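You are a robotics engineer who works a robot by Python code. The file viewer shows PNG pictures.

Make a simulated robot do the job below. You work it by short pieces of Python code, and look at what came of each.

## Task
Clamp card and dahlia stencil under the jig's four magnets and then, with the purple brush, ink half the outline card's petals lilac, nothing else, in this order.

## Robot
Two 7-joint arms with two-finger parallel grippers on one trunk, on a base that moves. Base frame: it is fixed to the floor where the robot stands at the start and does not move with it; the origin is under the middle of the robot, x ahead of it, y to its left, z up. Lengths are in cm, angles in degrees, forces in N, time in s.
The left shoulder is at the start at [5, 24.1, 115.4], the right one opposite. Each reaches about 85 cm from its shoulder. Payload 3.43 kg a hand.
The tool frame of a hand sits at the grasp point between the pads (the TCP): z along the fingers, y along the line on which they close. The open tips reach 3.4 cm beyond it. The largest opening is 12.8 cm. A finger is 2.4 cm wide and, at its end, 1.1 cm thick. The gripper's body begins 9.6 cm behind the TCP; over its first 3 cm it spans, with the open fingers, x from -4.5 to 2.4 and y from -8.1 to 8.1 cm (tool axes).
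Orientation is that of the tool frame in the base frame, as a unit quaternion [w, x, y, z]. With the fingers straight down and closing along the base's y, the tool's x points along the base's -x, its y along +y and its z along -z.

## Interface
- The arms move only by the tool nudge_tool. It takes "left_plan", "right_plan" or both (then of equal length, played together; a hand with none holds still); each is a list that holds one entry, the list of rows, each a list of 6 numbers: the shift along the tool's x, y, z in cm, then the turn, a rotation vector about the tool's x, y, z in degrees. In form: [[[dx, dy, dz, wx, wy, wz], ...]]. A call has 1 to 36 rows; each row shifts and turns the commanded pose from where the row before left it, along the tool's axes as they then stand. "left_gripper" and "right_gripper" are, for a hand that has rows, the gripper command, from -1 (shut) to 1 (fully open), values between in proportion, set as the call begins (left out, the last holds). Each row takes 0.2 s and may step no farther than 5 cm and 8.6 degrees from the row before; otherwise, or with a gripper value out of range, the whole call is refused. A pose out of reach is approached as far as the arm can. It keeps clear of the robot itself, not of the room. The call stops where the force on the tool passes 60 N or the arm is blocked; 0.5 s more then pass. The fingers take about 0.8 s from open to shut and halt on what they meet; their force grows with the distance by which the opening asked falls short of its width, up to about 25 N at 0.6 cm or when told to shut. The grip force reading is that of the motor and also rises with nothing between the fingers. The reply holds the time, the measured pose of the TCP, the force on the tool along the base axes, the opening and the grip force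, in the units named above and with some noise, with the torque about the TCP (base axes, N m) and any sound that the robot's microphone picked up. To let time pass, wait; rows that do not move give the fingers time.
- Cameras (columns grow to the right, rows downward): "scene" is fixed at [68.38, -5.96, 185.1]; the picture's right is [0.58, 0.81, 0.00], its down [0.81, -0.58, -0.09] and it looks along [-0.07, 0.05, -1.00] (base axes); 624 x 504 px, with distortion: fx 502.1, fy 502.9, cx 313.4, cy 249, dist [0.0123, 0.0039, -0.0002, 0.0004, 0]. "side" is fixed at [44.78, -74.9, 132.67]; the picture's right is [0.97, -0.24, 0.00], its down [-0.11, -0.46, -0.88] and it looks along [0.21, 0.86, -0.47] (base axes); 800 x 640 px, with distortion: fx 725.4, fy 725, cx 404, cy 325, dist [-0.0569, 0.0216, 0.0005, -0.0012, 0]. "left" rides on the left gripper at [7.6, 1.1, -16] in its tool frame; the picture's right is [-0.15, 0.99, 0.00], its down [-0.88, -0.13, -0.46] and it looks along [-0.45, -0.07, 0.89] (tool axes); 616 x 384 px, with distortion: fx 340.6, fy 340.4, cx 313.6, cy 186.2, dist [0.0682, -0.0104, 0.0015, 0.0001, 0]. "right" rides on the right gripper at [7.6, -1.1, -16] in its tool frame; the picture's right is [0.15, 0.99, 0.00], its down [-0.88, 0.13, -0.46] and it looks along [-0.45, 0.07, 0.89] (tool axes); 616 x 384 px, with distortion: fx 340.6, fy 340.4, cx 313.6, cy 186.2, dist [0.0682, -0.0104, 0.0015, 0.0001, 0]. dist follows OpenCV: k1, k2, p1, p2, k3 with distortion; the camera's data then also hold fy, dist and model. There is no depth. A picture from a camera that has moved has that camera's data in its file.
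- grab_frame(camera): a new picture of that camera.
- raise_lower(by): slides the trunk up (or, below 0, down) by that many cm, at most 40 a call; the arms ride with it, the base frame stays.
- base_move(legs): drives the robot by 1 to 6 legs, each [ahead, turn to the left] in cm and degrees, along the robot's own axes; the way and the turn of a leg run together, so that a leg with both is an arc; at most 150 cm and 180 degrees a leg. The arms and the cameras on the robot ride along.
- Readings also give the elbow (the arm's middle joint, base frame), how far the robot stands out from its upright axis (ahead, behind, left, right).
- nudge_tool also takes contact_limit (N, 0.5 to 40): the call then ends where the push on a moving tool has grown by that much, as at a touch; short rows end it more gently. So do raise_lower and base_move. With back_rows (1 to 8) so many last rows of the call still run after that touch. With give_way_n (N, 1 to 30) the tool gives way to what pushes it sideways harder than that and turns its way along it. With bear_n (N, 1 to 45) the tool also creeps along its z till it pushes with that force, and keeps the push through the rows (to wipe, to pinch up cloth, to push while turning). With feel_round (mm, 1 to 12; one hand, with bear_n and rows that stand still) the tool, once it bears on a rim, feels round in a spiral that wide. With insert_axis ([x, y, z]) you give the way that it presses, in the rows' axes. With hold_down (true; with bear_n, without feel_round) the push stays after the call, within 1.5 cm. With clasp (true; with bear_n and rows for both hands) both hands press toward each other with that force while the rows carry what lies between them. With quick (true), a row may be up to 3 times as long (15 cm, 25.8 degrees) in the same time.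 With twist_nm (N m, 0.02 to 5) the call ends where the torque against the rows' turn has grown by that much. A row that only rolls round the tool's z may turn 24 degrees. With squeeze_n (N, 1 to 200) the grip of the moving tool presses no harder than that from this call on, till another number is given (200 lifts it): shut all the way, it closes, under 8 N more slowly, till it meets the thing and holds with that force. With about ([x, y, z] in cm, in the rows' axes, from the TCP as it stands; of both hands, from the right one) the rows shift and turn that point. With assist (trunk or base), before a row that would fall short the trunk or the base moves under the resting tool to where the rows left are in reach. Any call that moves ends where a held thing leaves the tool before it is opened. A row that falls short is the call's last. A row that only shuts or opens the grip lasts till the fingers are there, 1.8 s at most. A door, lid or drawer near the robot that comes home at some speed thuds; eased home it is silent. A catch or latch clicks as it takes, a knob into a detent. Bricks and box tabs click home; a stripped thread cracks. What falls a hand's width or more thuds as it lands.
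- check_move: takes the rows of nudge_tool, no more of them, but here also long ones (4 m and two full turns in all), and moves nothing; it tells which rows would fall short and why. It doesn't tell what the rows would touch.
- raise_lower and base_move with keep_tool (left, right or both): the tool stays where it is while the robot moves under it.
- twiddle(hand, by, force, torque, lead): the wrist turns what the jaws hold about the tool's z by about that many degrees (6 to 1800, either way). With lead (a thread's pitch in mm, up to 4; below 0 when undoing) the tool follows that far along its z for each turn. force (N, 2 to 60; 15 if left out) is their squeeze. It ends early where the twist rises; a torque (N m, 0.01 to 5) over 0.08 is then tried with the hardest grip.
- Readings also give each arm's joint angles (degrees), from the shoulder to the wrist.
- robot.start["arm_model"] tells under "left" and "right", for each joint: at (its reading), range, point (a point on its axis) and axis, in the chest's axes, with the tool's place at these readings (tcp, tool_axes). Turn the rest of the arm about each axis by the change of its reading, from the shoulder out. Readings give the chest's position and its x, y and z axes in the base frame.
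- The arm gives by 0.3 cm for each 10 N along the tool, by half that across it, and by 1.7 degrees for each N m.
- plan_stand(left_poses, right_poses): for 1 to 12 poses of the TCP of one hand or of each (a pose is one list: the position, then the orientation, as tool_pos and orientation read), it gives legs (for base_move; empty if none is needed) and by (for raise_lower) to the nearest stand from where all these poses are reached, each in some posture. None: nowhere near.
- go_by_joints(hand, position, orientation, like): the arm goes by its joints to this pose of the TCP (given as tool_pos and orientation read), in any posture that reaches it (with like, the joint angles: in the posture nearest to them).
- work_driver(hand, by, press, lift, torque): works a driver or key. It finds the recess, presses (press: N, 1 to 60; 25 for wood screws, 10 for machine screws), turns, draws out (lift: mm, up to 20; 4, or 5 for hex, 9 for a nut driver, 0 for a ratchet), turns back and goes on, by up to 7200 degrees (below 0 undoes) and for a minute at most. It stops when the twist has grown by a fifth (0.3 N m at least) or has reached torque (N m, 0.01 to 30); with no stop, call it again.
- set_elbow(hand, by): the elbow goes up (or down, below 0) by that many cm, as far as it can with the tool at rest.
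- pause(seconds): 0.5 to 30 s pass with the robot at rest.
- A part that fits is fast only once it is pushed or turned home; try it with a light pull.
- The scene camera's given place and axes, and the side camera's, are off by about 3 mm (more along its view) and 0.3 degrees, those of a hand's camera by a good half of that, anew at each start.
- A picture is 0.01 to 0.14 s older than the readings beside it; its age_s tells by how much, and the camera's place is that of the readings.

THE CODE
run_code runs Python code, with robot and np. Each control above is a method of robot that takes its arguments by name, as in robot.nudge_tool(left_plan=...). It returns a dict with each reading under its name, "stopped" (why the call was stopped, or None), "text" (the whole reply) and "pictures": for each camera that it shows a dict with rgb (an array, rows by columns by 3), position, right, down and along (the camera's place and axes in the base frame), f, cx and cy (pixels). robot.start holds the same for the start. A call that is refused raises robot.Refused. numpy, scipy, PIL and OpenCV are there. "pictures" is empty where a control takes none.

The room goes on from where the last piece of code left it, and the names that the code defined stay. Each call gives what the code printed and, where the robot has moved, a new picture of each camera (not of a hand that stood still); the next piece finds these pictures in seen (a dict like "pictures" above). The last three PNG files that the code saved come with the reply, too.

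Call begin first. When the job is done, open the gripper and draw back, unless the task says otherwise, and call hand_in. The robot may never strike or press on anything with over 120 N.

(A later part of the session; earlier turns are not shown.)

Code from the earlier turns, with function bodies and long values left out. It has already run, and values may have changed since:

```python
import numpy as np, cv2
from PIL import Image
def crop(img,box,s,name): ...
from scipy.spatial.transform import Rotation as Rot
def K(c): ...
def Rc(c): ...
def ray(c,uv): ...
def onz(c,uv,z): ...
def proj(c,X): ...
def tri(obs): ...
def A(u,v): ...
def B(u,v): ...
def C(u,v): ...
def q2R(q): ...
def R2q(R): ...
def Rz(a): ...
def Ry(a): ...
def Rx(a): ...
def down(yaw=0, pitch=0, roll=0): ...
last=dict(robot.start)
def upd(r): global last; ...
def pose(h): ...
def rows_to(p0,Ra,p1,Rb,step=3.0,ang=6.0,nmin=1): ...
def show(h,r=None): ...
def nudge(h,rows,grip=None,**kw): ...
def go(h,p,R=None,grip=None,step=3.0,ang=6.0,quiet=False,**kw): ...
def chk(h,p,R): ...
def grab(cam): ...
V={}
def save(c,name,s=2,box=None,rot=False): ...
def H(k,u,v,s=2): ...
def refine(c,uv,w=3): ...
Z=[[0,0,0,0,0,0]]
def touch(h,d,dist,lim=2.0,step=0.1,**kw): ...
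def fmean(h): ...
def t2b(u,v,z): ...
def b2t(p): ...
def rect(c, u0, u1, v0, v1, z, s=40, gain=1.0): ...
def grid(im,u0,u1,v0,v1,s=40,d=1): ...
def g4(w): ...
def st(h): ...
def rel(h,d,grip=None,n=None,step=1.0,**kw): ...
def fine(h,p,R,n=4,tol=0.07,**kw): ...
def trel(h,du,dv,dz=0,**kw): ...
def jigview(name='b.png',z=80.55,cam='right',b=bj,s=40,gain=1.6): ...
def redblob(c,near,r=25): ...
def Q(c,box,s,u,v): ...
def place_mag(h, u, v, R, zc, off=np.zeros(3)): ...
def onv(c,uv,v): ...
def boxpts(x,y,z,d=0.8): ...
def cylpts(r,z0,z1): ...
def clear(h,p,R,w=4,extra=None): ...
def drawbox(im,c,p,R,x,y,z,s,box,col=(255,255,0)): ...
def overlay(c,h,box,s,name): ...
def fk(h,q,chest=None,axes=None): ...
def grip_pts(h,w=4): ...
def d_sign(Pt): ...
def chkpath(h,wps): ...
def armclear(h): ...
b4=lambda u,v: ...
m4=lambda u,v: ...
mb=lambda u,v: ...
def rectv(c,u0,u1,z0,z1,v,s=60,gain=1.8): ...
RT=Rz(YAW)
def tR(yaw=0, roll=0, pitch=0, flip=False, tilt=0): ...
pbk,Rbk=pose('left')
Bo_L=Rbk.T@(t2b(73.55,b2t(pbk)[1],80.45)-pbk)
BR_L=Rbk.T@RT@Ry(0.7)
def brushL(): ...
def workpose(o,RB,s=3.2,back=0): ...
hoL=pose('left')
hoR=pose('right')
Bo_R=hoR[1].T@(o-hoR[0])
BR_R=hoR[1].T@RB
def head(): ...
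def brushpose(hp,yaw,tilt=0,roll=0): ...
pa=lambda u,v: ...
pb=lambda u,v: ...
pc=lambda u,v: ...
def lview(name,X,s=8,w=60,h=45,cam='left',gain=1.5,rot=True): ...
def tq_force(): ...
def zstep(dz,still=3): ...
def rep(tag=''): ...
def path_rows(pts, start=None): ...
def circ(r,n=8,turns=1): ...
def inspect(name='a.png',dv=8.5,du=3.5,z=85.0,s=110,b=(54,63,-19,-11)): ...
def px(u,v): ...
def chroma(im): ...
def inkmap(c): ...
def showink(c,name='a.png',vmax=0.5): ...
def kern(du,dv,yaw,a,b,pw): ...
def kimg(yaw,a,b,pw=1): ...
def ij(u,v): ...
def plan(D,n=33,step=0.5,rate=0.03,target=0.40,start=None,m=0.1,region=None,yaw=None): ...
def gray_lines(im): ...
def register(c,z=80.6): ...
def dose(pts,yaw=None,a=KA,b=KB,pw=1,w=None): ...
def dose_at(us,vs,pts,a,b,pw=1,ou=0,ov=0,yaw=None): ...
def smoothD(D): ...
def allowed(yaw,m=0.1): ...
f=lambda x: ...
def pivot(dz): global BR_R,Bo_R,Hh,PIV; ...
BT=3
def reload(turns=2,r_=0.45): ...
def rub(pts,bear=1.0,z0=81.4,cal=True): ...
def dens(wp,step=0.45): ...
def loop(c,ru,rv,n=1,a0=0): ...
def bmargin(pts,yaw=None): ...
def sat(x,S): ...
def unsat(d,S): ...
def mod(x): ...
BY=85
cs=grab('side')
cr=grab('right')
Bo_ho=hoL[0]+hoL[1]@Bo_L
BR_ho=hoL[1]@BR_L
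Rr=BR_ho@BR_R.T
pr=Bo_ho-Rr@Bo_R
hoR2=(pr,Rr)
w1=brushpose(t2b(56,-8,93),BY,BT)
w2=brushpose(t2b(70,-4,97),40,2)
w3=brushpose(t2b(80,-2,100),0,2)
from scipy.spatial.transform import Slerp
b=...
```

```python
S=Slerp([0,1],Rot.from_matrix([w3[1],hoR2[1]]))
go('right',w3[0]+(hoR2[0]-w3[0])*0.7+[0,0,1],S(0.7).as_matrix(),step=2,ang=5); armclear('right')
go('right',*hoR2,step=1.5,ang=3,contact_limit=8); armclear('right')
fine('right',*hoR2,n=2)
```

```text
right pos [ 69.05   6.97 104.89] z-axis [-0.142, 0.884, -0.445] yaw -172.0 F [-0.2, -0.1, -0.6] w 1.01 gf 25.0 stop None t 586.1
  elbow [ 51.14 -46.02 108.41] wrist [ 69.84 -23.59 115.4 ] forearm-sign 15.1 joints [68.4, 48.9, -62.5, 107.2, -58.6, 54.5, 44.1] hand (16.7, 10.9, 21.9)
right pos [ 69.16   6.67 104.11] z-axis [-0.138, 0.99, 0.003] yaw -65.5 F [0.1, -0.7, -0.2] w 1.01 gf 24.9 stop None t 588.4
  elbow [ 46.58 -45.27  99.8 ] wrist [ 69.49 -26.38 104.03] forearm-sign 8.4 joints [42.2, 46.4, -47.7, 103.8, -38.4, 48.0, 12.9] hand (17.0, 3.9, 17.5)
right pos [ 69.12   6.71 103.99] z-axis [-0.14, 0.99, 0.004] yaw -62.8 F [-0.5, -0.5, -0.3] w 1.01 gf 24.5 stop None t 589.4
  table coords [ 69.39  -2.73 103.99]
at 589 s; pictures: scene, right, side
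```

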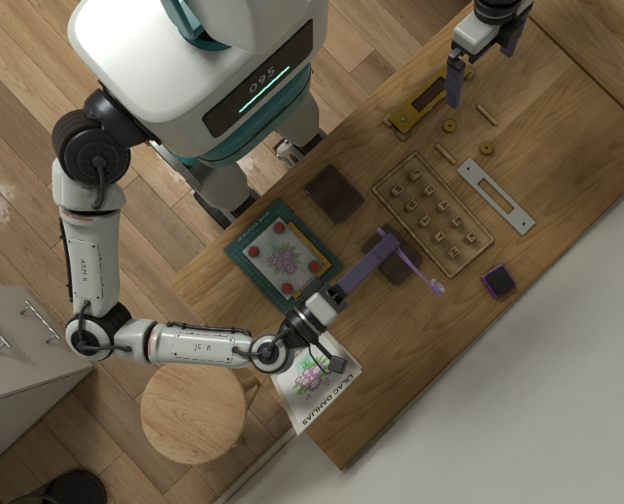

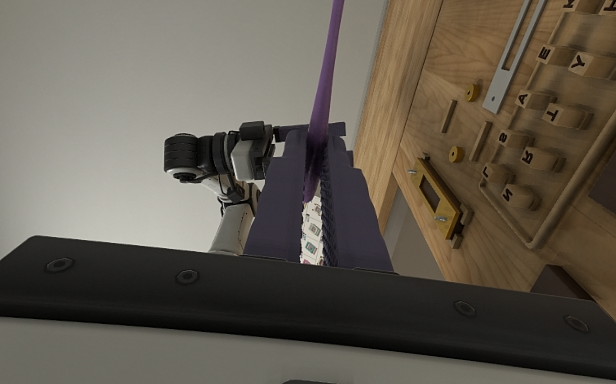

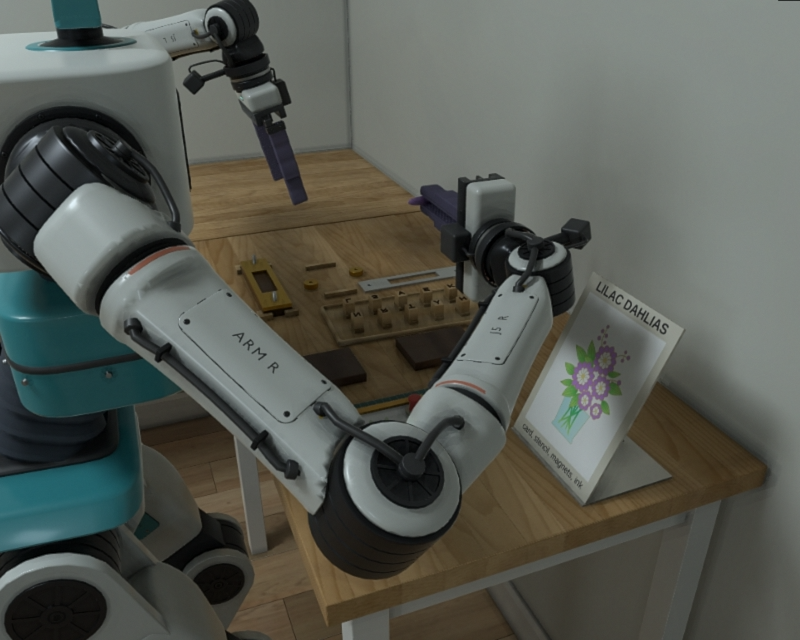

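```python
a1=(t2b(72,32,100),tR(0,0,37)); a2=(t2b(72,22,103),tR(0,-45,37)); a3=(hoL[0]-6*hoL[1][:,2],hoL[1])
print(b2t(a3[0]),chkpath('left',[a1,a2,a3,hoL]))
go('left',*a1,grip=g4(3.5),step=3,quiet=True,squeeze_n=200); armclear('left')
go('left',*a2,step=2.5,quiet=True); armclear('left')
go('left',*a3,step=2,ang=5); armclear('left')
fine('left',*a3,n=2)
```

```text
[ 69.09   7.88 104.07] ('every row is in reach', 9)
  elbow [ 38.2   54.42 114.34] wrist [ 57.85  31.97 118.88] forearm-sign 53.8 joints [78.3, 78.6, -70.0, 131.0, -115.6, 75.0, -126.1] hand (21.6, 46.1, 16.6)
  elbow [ 34.88  55.   114.42] wrist [ 57.76  35.48 116.11] forearm-sign 56.0 joints [69.9, 84.4, -67.6, 129.3, -91.7, 37.3, -119.0] hand (21.7, 36.4, 18.4)
left pos [ 67.25  17.1  104.24] z-axis [0.708, -0.706, 0.006] yaw -85.9 F [0.2, -0.1, -0.7] w 3.55 gf 0.0 stop None t 595.0
  elbow [ 36.94  50.8  100.9 ] wrist [ 54.66  26.59 104.1 ] forearm-sign 47.0 joints [18.8, 60.4, -38.9, 134.1, -148.3, 8.4, -64.0] hand (24.7, 24.7, 17.6)
left pos [ 67.5   17.11 103.98] z-axis [0.709, -0.705, 0.006] yaw -143.4 F [-0.8, -0.3, 0.0] w 3.55 gf 0.0 stop None t 596.1
  table coords [ 69.2    7.79 103.98]
at 596 s; pictures: scene, left, side
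```

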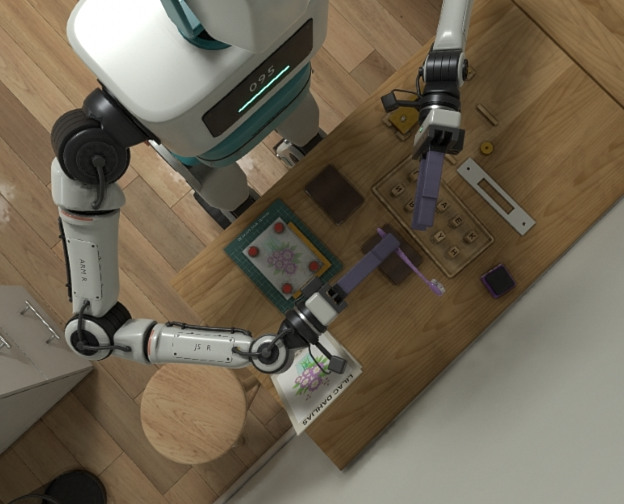

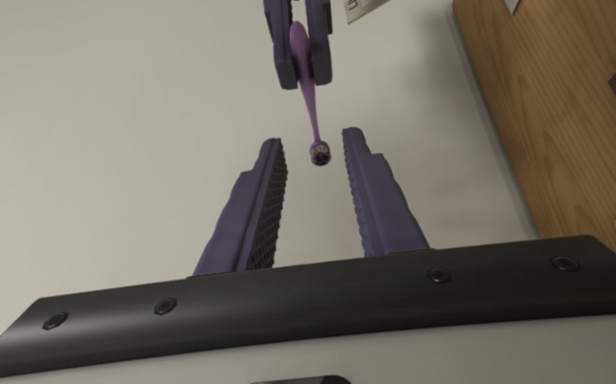

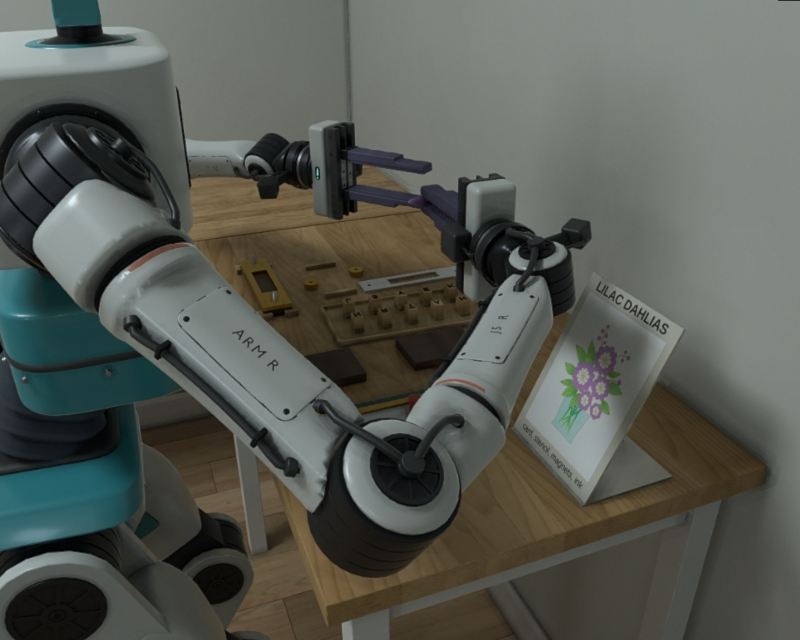

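```python
go('left',hoL[0]-2*hoL[1][:,2],hoL[1],step=1,quiet=True,contact_limit=4)
go('left',*hoL,step=0.6,contact_limit=4); fine('left',*hoL,n=3,contact_limit=4)
print(last['left_joint angles'])
cl=grab('left'); cs=grab('scene')
for k in ['h1','h2','h3','h4','bp3','bp4']: print(k,V[k]['rgb'].shape,b2t(np.array(V[k]['position'])))
pR,RR=pose('right'); Bo=pR+RR@Bo_R; BRn=RR@BR_R
pL,RL=pose('left'); print('brush in left',RL.T@(Bo-pL),Bo_L,np.degrees(Rot.from_matrix(BR_L.T@RL.T@BRn).as_rotvec()))
def ov(c,box,s):
    im=Image.fromarray(np.clip(c['rgb'][box[1]:box[3],box[0]:box[2]]*1.4,0,255).astype(np.uint8)).resize(((box[2]-box[0])*s,(box[3]-box[1])*s),Image.LANCZOS)
    return im
from PIL import ImageDraw
def mark(im,c,box,s,X,col=(255,255,0)):
    d=ImageDraw.Draw(im)
    for x in X:
        q=(proj(c,x)[0]+0.5-np.array(box[:2]))*s; d.ellipse([q[0]-3,q[1]-3,q[0]+3,q[1]+3],outline=col)
    return im
X=[Bo+BRn@np.array([x,0,0]) for x in (0,2,4,6,7.6,10,12)]+[head()]
bx=(230,0,400,230); mark(ov(cl,bx,4),cl,bx,4,X).save('a.png')
bx=(360,210,460,305); mark(ov(cs,bx,8),cs,bx,8,X).save('b.png')
```

```text
left pos [ 71.67  13.06 104.08] z-axis [0.708, -0.706, 0.003] yaw -67.5 F [0.2, -0.9, 0.7] w 3.55 gf 0.0 stop None t 599.3
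left pos [ 71.57  13.   104.2 ] z-axis [0.708, -0.706, 0.006] yaw -130.9 F [-0.5, 0.4, -0.4] w 3.55 gf 0.0 stop None t 600.9
  table coords [ 72.67   3.17 104.2 ]
[28.0, 46.8, -43.9, 127.5, -145.0, 17.1, -70.5]
h1 (384, 616, 3) [ 69.74 -29.43 105.23]
h2 (384, 616, 3) [ 72.   -22.89 105.25]
h3 (384, 616, 3) [ 72.76 -20.05 105.12]
h4 (384, 616, 3) [ 53.88  15.04 102.88]
bp3 (384, 616, 3) [ 64.26 -10.36  91.67]
bp4 (384, 616, 3) [ 63.25 -10.42  93.82]
brush in left [ 6.92  0.14 -1.34] [ 6.95 -0.01 -1.46] [ 0.25  0.06 -0.09]
at 601 s; pictures: scene, left, side, a.png, b.png
```

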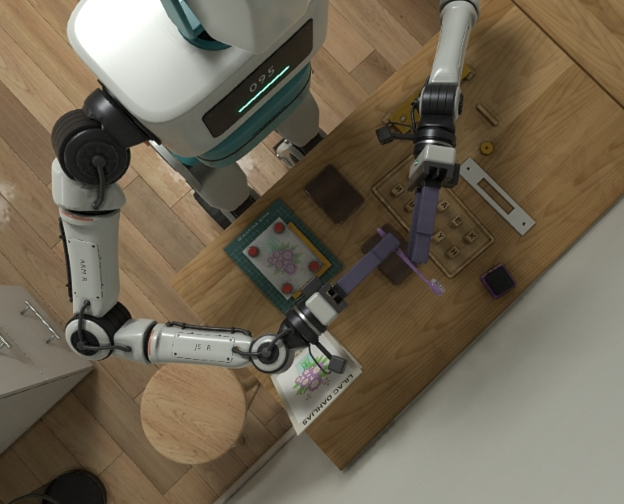

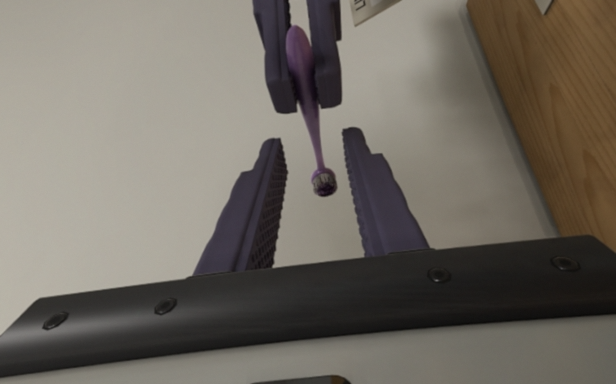

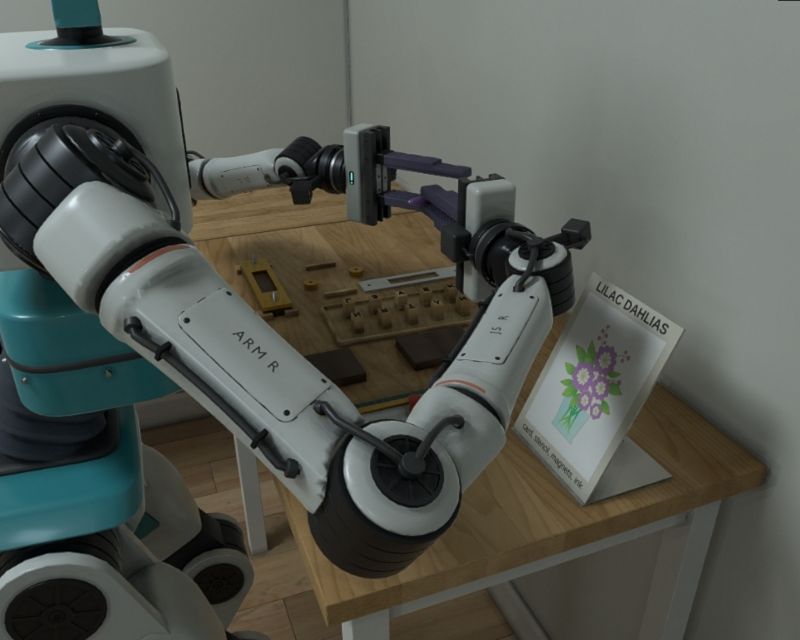

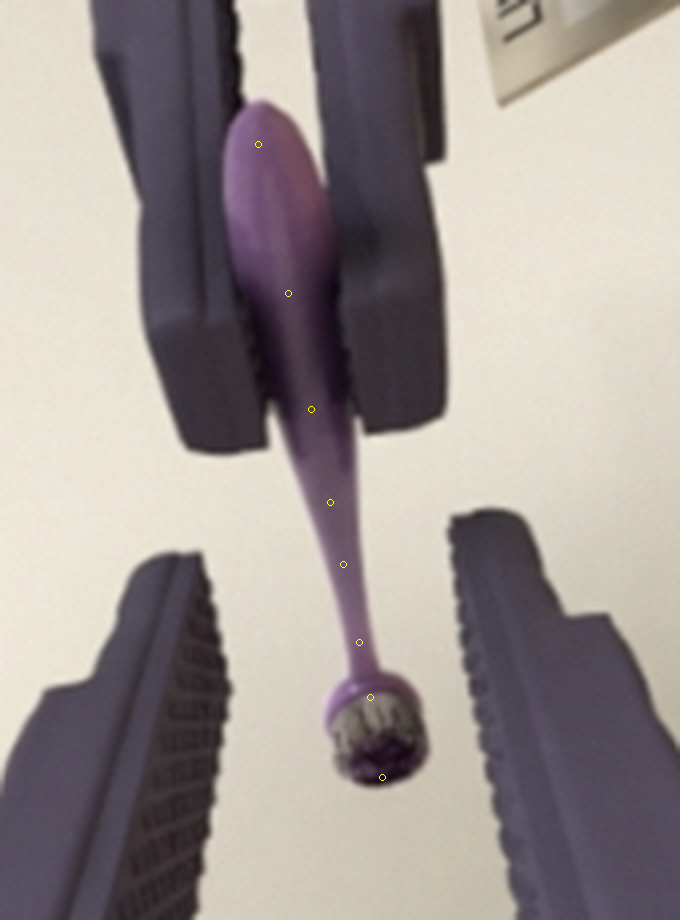

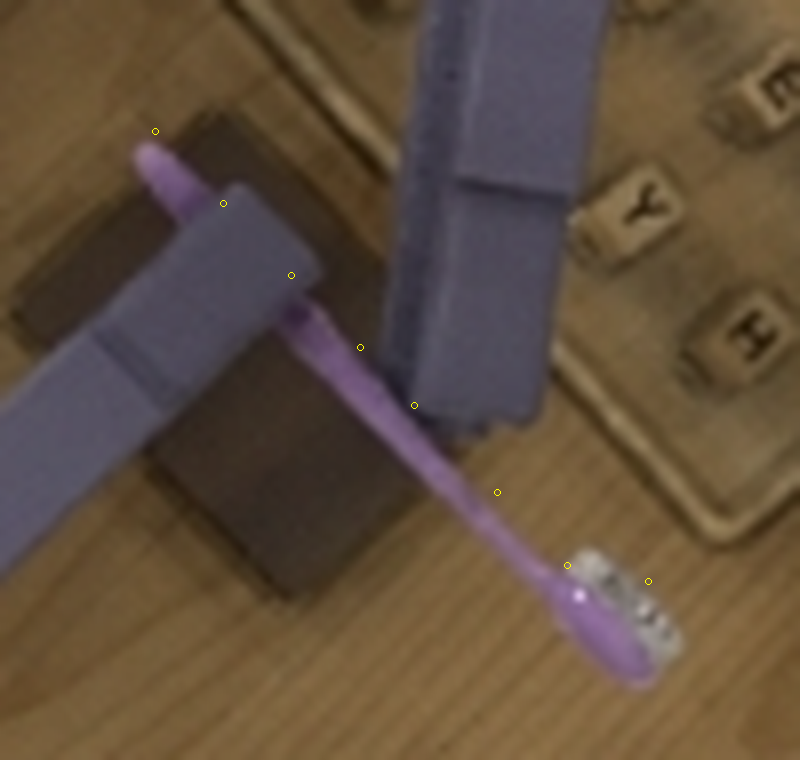

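```python
bx=(250,0,390,230)
ims=[ov(V['bp4'],bx,4),ov(V['h4'],bx,4),ov(cl,bx,4)]
Image.fromarray(np.hstack([np.array(i) for i in ims])).save('a.png')
print(b2t(np.array(cl['position'])))
bx=(360,210,460,305)
im=ov(cs,bx,8)
def tips(h):
    p,R=pose(h); w=last[h+'_gripper_width']/2
    return [p+R@np.array([x,s*(w+t),3.4]) for x in (-1.2,1.2) for s in (-1,1) for t in (0,1.1)]
mark(im,cs,bx,8,tips('left'),(0,255,0)); mark(im,cs,bx,8,tips('right'),(0,255,255)); mark(im,cs,bx,8,X); im.save('b.png')
cr=grab('right'); bx=(240,40,400,220); im=ov(cr,bx,5); mark(im,cr,bx,5,tips('left'),(0,255,0)); mark(im,cr,bx,5,X); im.save('c.png')
```

```text
[ 56.87  11.25 103.1 ]
at 601 s; pictures: a.png, b.png, c.png
```

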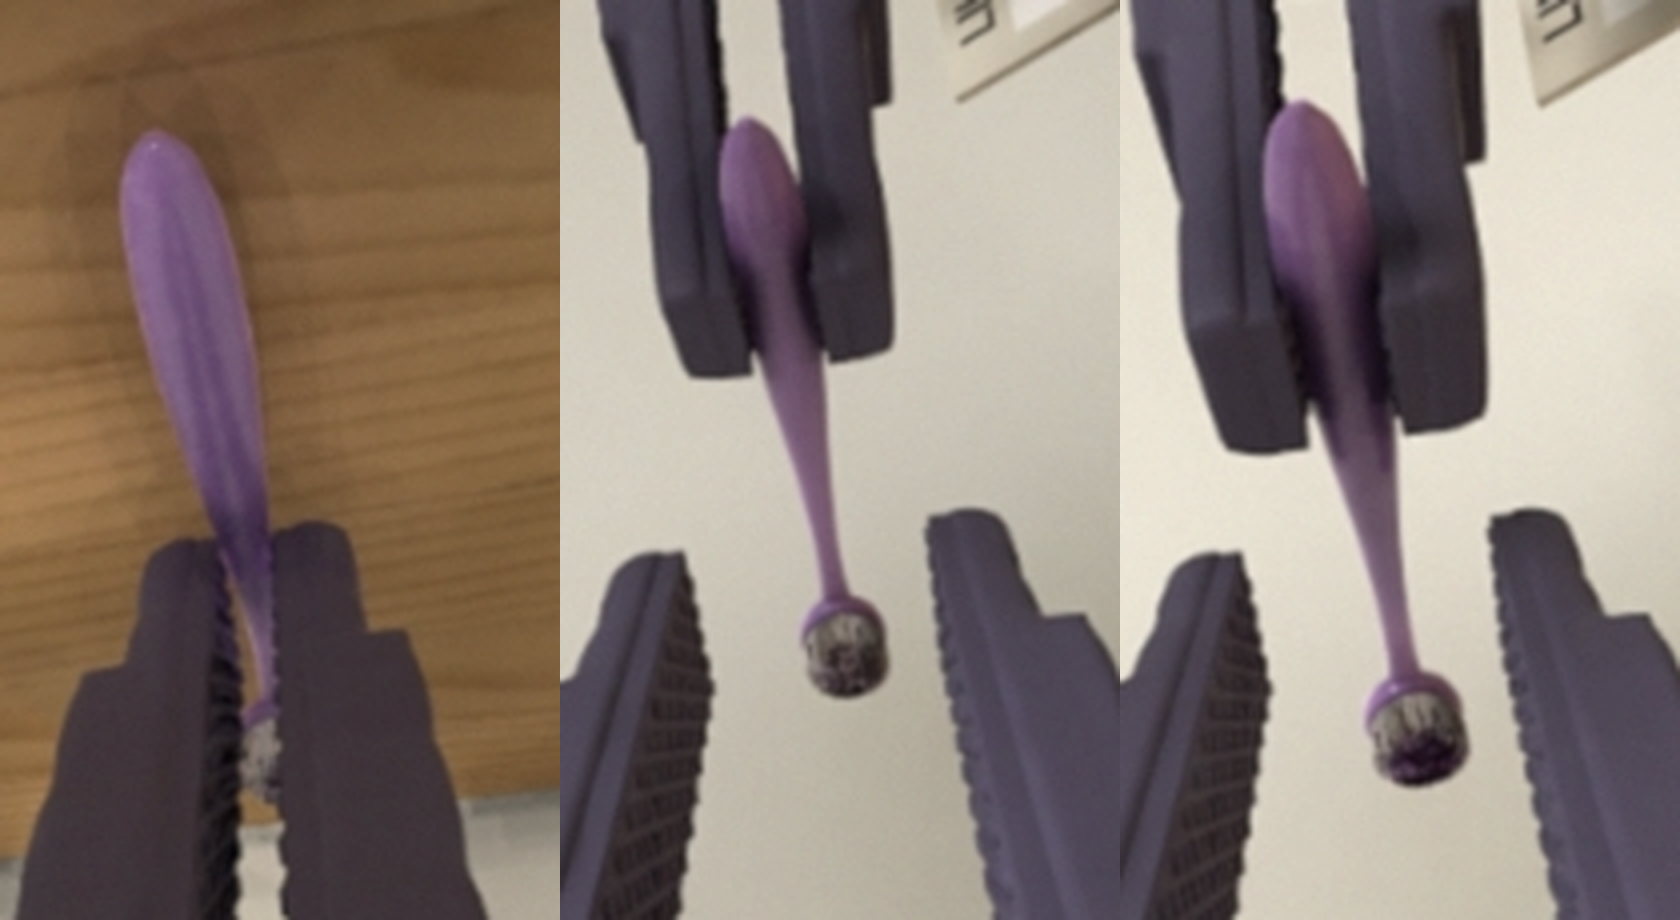

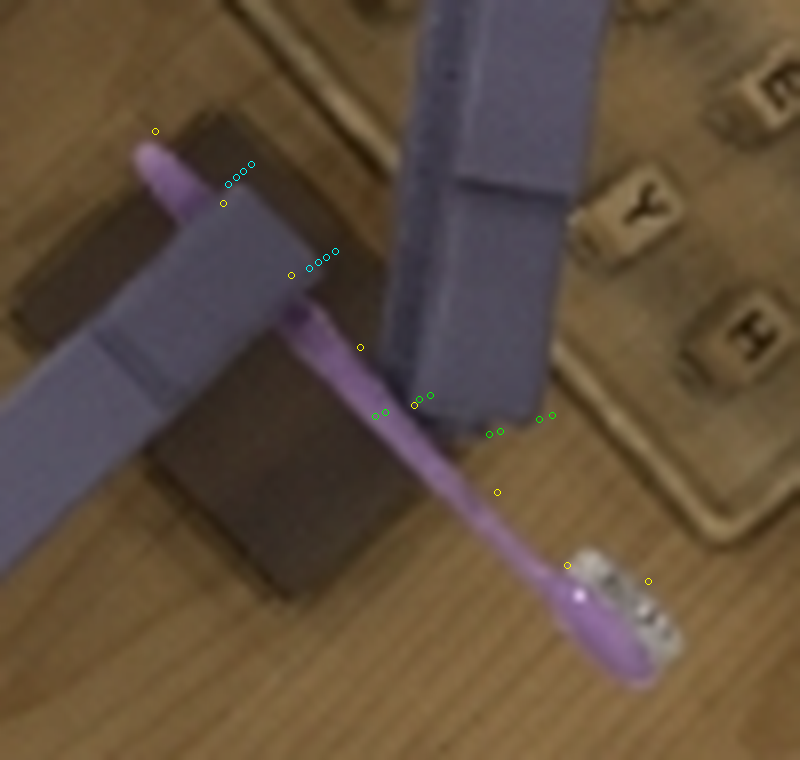

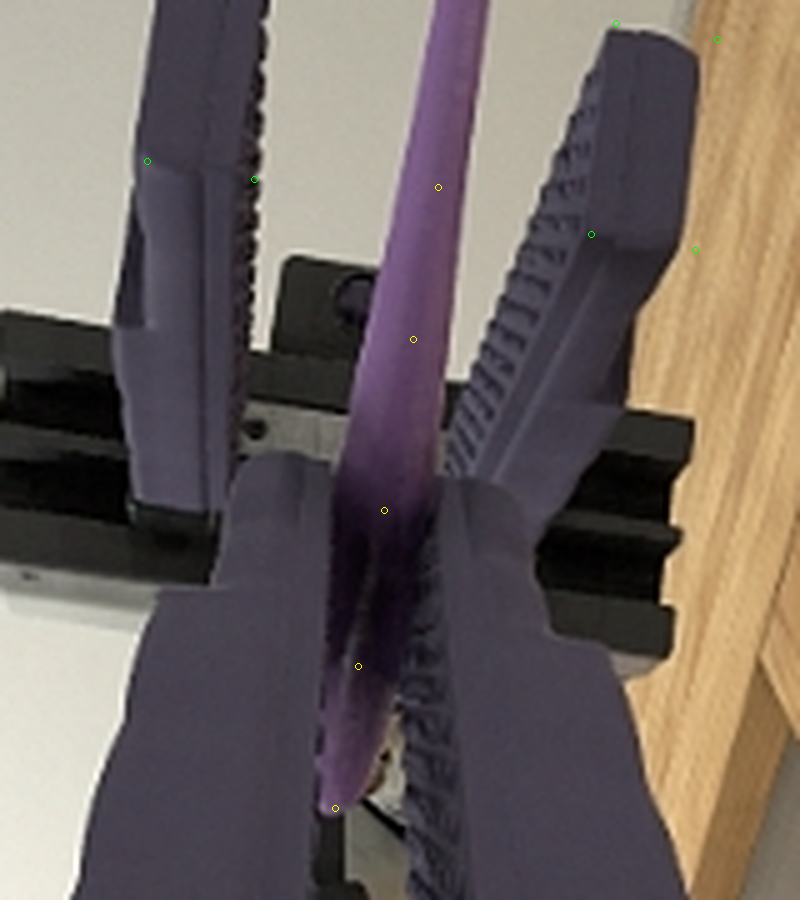

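```python
pL,RL=pose('left'); tgt=pL+t2b(0,-0.62,-0.13)
go('left',tgt,hoL[1],step=0.3,quiet=True,contact_limit=4); fine('left',tgt,hoL[1],n=3,contact_limit=4)
cl=grab('left'); cs=grab('scene')
bx=(250,0,390,230)
Image.fromarray(np.hstack([np.array(ov(i,bx,4)) for i in (V['bp4'],cl)])).save('a.png')
bx=(360,210,460,305); im=ov(cs,bx,8); mark(im,cs,bx,8,tips('left'),(0,255,0)); im.save('b.png')
cr=grab('right'); bx=(240,20,400,200); im=ov(cr,bx,5); im.save('c.png')
```

```text
left pos [ 71.75  12.42 104.05] z-axis [0.709, -0.705, 0.006] yaw -112.4 F [0.7, 0.3, -0.3] w 3.55 gf 0.0 stop None t 603.3
  table coords [ 72.77   2.57 104.05]
at 603 s; pictures: scene, left, side, a.png, b.png, c.png
```

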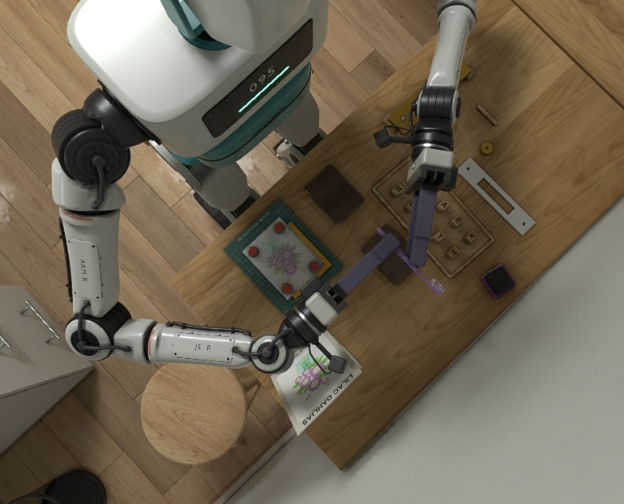

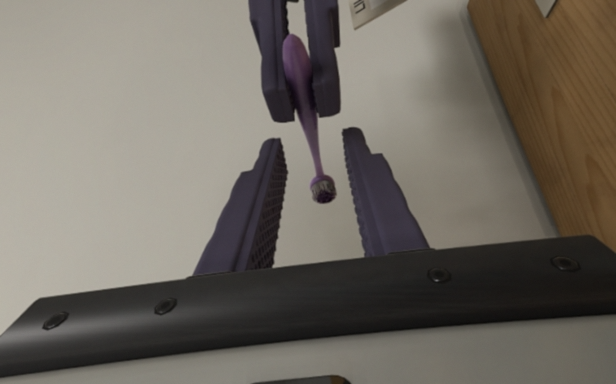

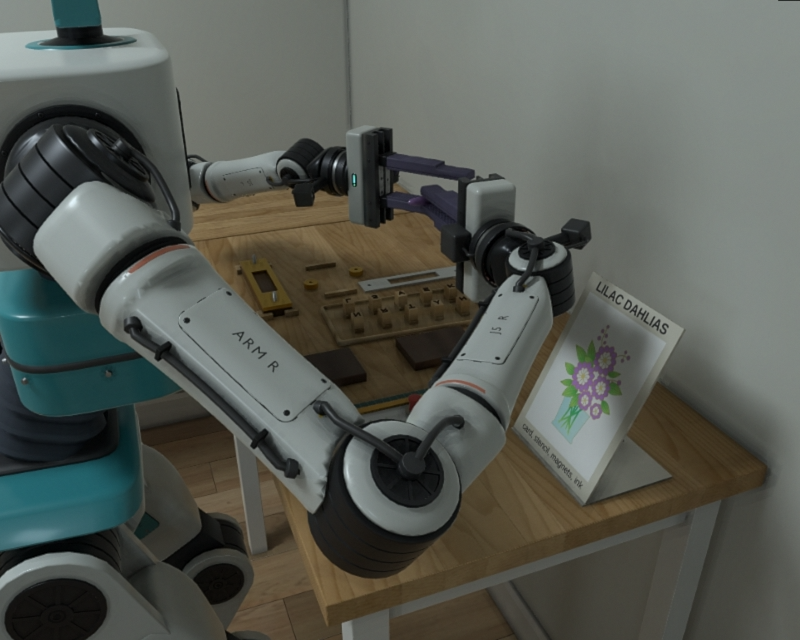

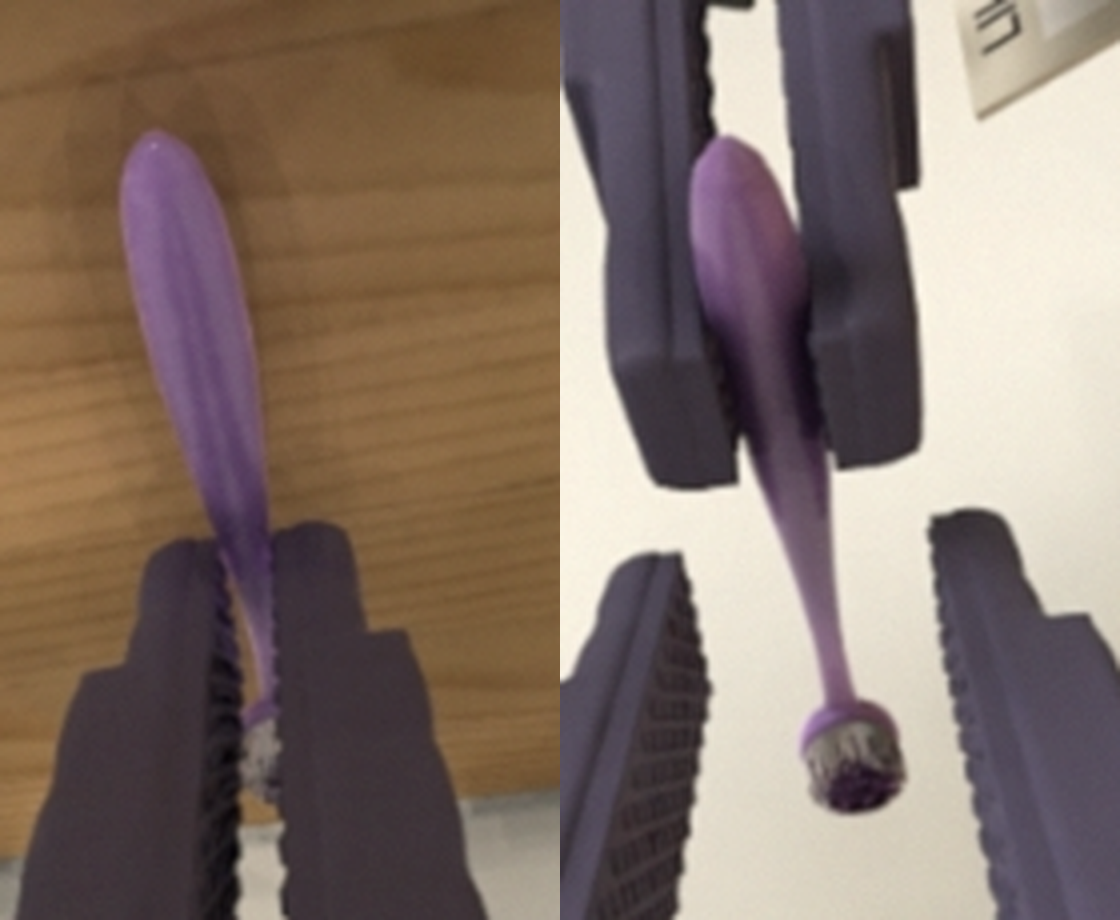

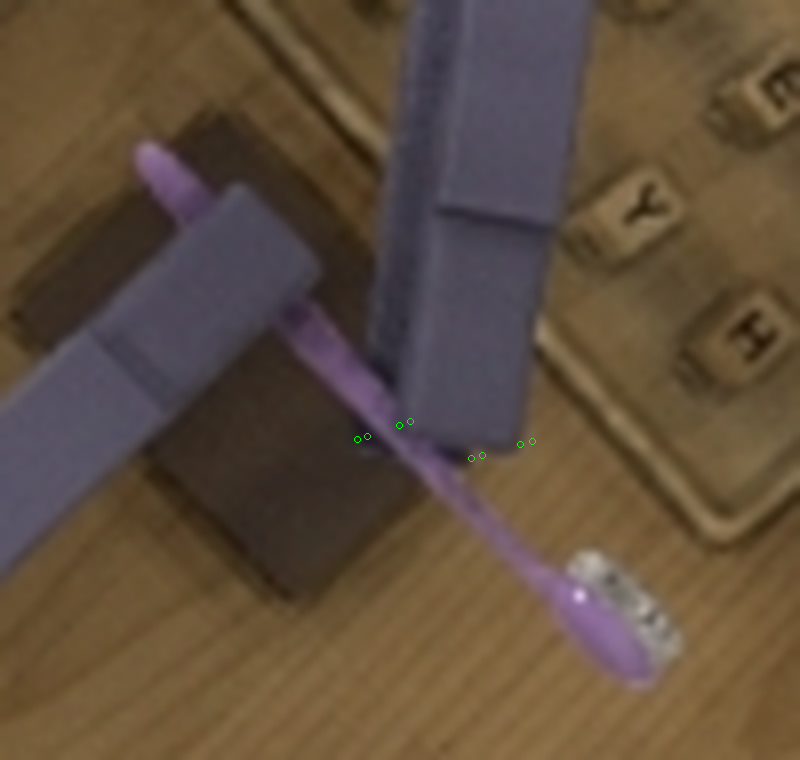

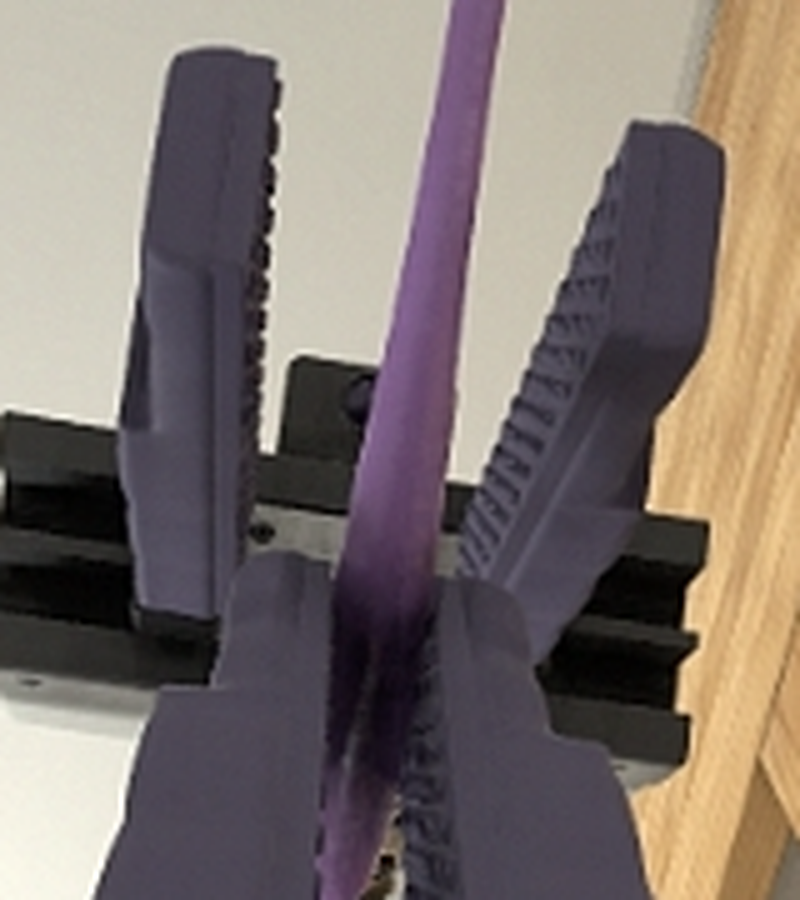

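```python
tgt=tgt+t2b(0,-0.17,0)
go('left',tgt,hoL[1],step=0.2,quiet=True); show('left'); st('left')
nudge('left',Z*3,g4(1.6)); 
r=nudge('left',Z*10,-1,squeeze_n=20); show('left'); show('right')
r=robot.pause(seconds=1.0); print({k:r[k] for k in r if 'force' in k or 'width' in k})
cl=grab('left'); cs=grab('scene')
bx=(250,0,390,230)
Image.fromarray(np.hstack([np.array(ov(i,bx,4)) for i in (V['bp4'],cl)])).save('a.png')
bx=(360,210,460,305); im=ov(cs,bx,8); im.save('b.png')
cr=grab('right'); bx=(240,20,400,200); im=ov(cr,bx,5); im.save('c.png')
```

```text
left pos [ 71.72  12.31 104.14] z-axis [0.704, -0.711, 0.007] yaw -81.7 F [0.2, 1.5, -0.3] w 3.55 gf 0.0 stop None t 604.2
  table coords [ 72.73   2.46 104.14]
left pos [ 71.71  12.3  104.13] z-axis [0.701, -0.713, 0.002] yaw -58.3 F [0.3, -1.1, 0.7] w 0.71 gf 21.2 stop None t 608.1
right pos [ 69.1    6.72 103.98] z-axis [-0.138, 0.99, 0.004] yaw -59.5 F [-0.8, 0.3, -0.7] w 1.01 gf 24.4 stop None t 608.1
{'left_force': [-0.6, 0.6, 0.2], 'left_mean force': [-0.03, 0.11, -0.26], 'left_gripper_width': 0.71, 'left_finger_force': 20.5, 'right_force': [-0.4, -0.6, -0.6], 'right_mean force': [0.1, 0.08, -0.36], 'right_gripper_width': 1.01, 'right_finger_force': 24.5}
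at 609 s; pictures: scene, left, side, a.png, b.png, c.png
```

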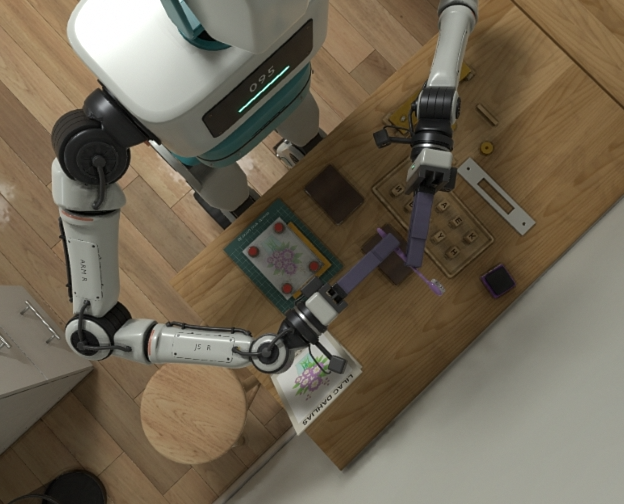

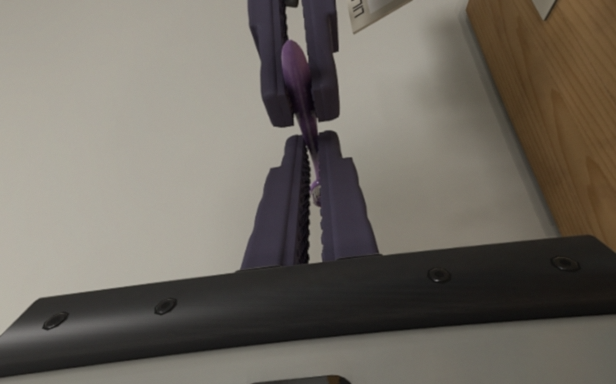

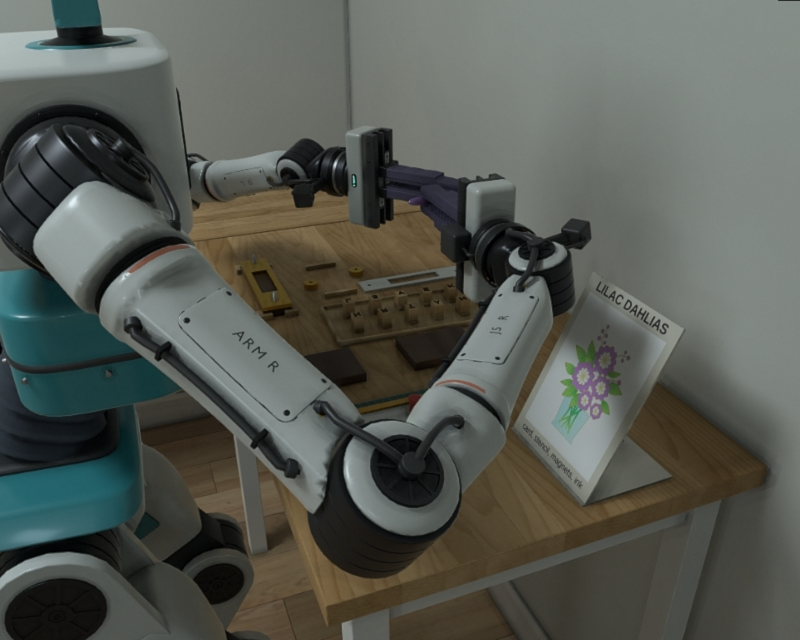

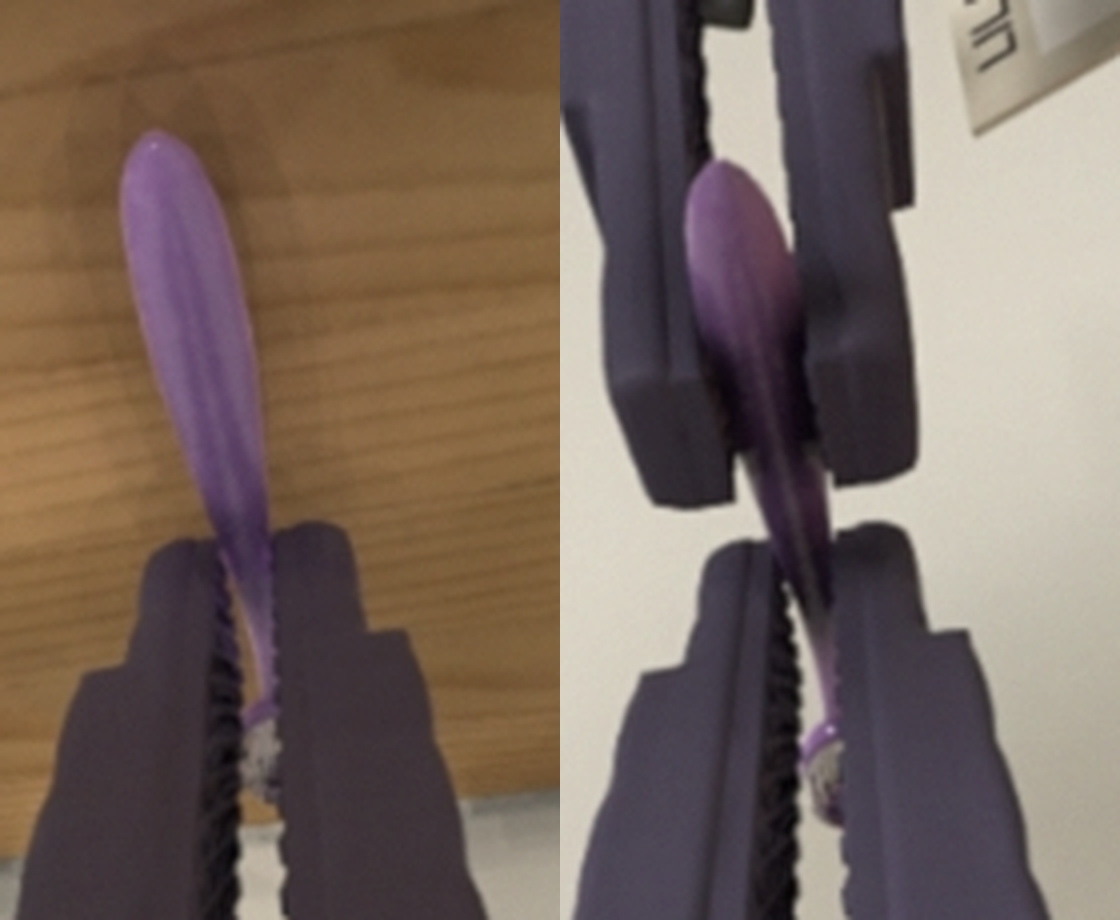

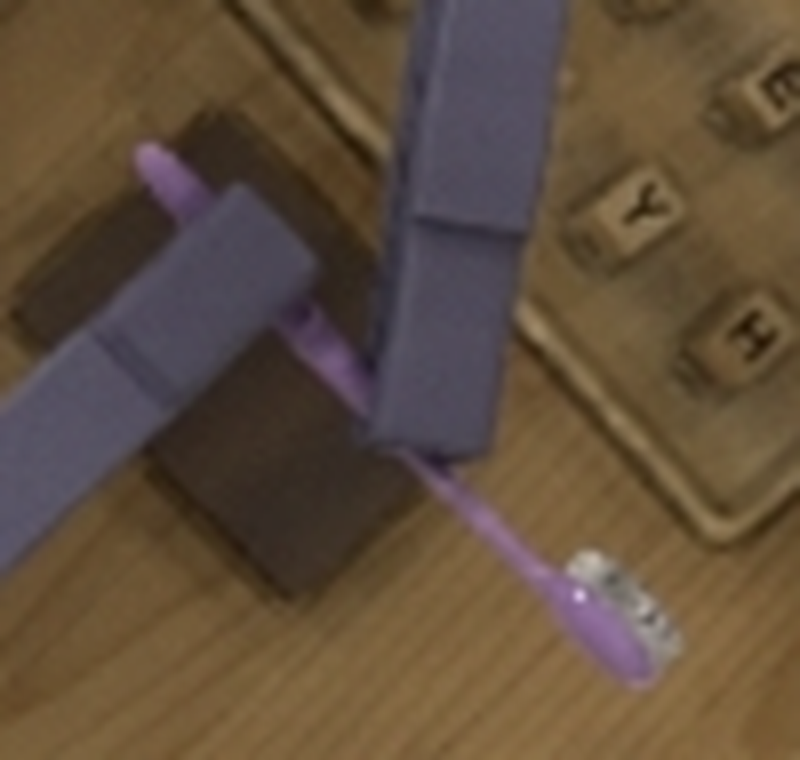

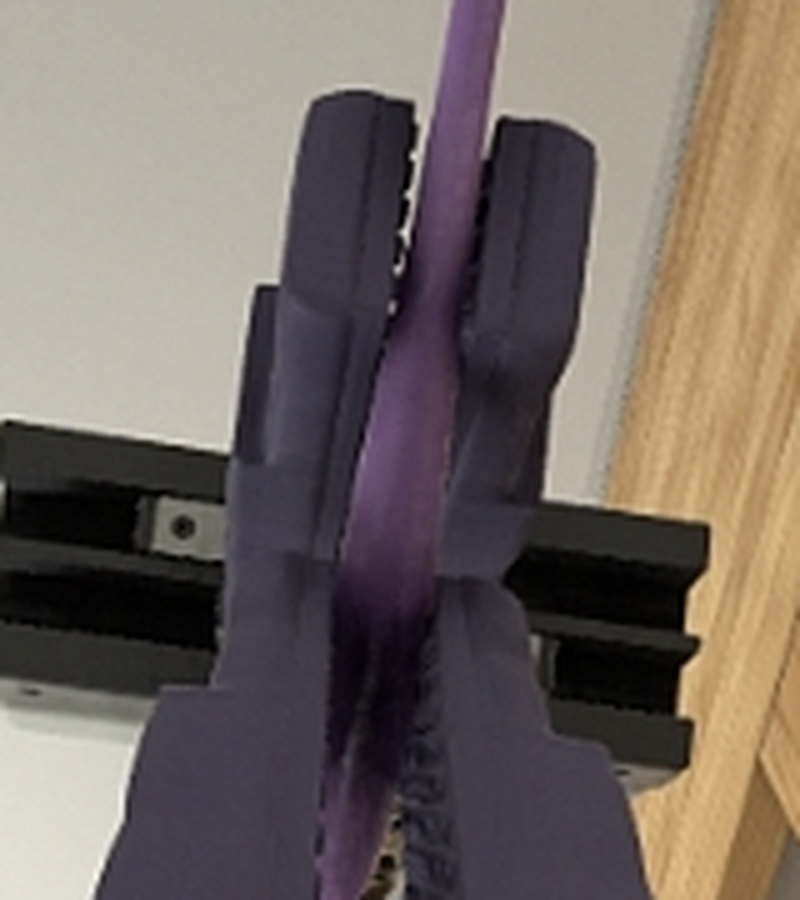

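```python
nudge('right',Z*6,g4(3.5),squeeze_n=200); show('right'); show('left')
trel('right',-1.5,-3.5,0.3,) 
cl=grab('left'); bx=(250,0,390,230)
Image.fromarray(np.hstack([np.array(ov(i,bx,4)) for i in (V['bp4'],cl)])).save('a.png')
r1=(t2b(65.5,-12,105),hoR[1]); r2=(t2b(58,-30,104),tR(0,0,15,True))
print(chkpath('right',[r1,r2]))
p0,R0_=pose('right')
for a,b in (((p0,R0_),r1),(r1,r2)):
    S=Slerp([0,1],Rot.from_matrix([a[1],b[1]]))
    print([clear('right',a[0]+(b[0]-a[0])*t,S(t).as_matrix(),3.5) for t in (0.25,0.5,0.75,1)])
```

```text
right pos [ 69.1    6.72 103.97] z-axis [-0.138, 0.99, 0.004] yaw -59.5 F [0.3, 0.7, -0.6] w 3.51 gf 0.1 stop None t 610.9
left pos [ 71.72  12.3  104.12] z-axis [0.701, -0.713, 0.002] yaw -58.3 F [-0.4, -1.0, 0.1] w 0.71 gf 21.5 stop None t 610.9
right pos [ 68.1    3.04 104.33] z-axis [-0.138, 0.99, 0.004] yaw -59.5 F [0.1, -0.1, 0.5] w 3.51 gf 0.0 stop None t 612.1
  table coords [ 67.88  -6.23 104.33]
('every row is in reach', 6)
[(20.0, 6.2, 17.9), (21.4, 7.5, 18.1), (22.9, 8.9, 18.3), (24.4, 10.3, 18.4)]
[(26.5, 15.4, 20.7), (28.6, 15.3, 19.9), (30.7, 16.4, 19.8), (32.7, 18.4, 20.4)]
at 612 s; pictures: scene, right, side, a.png
```

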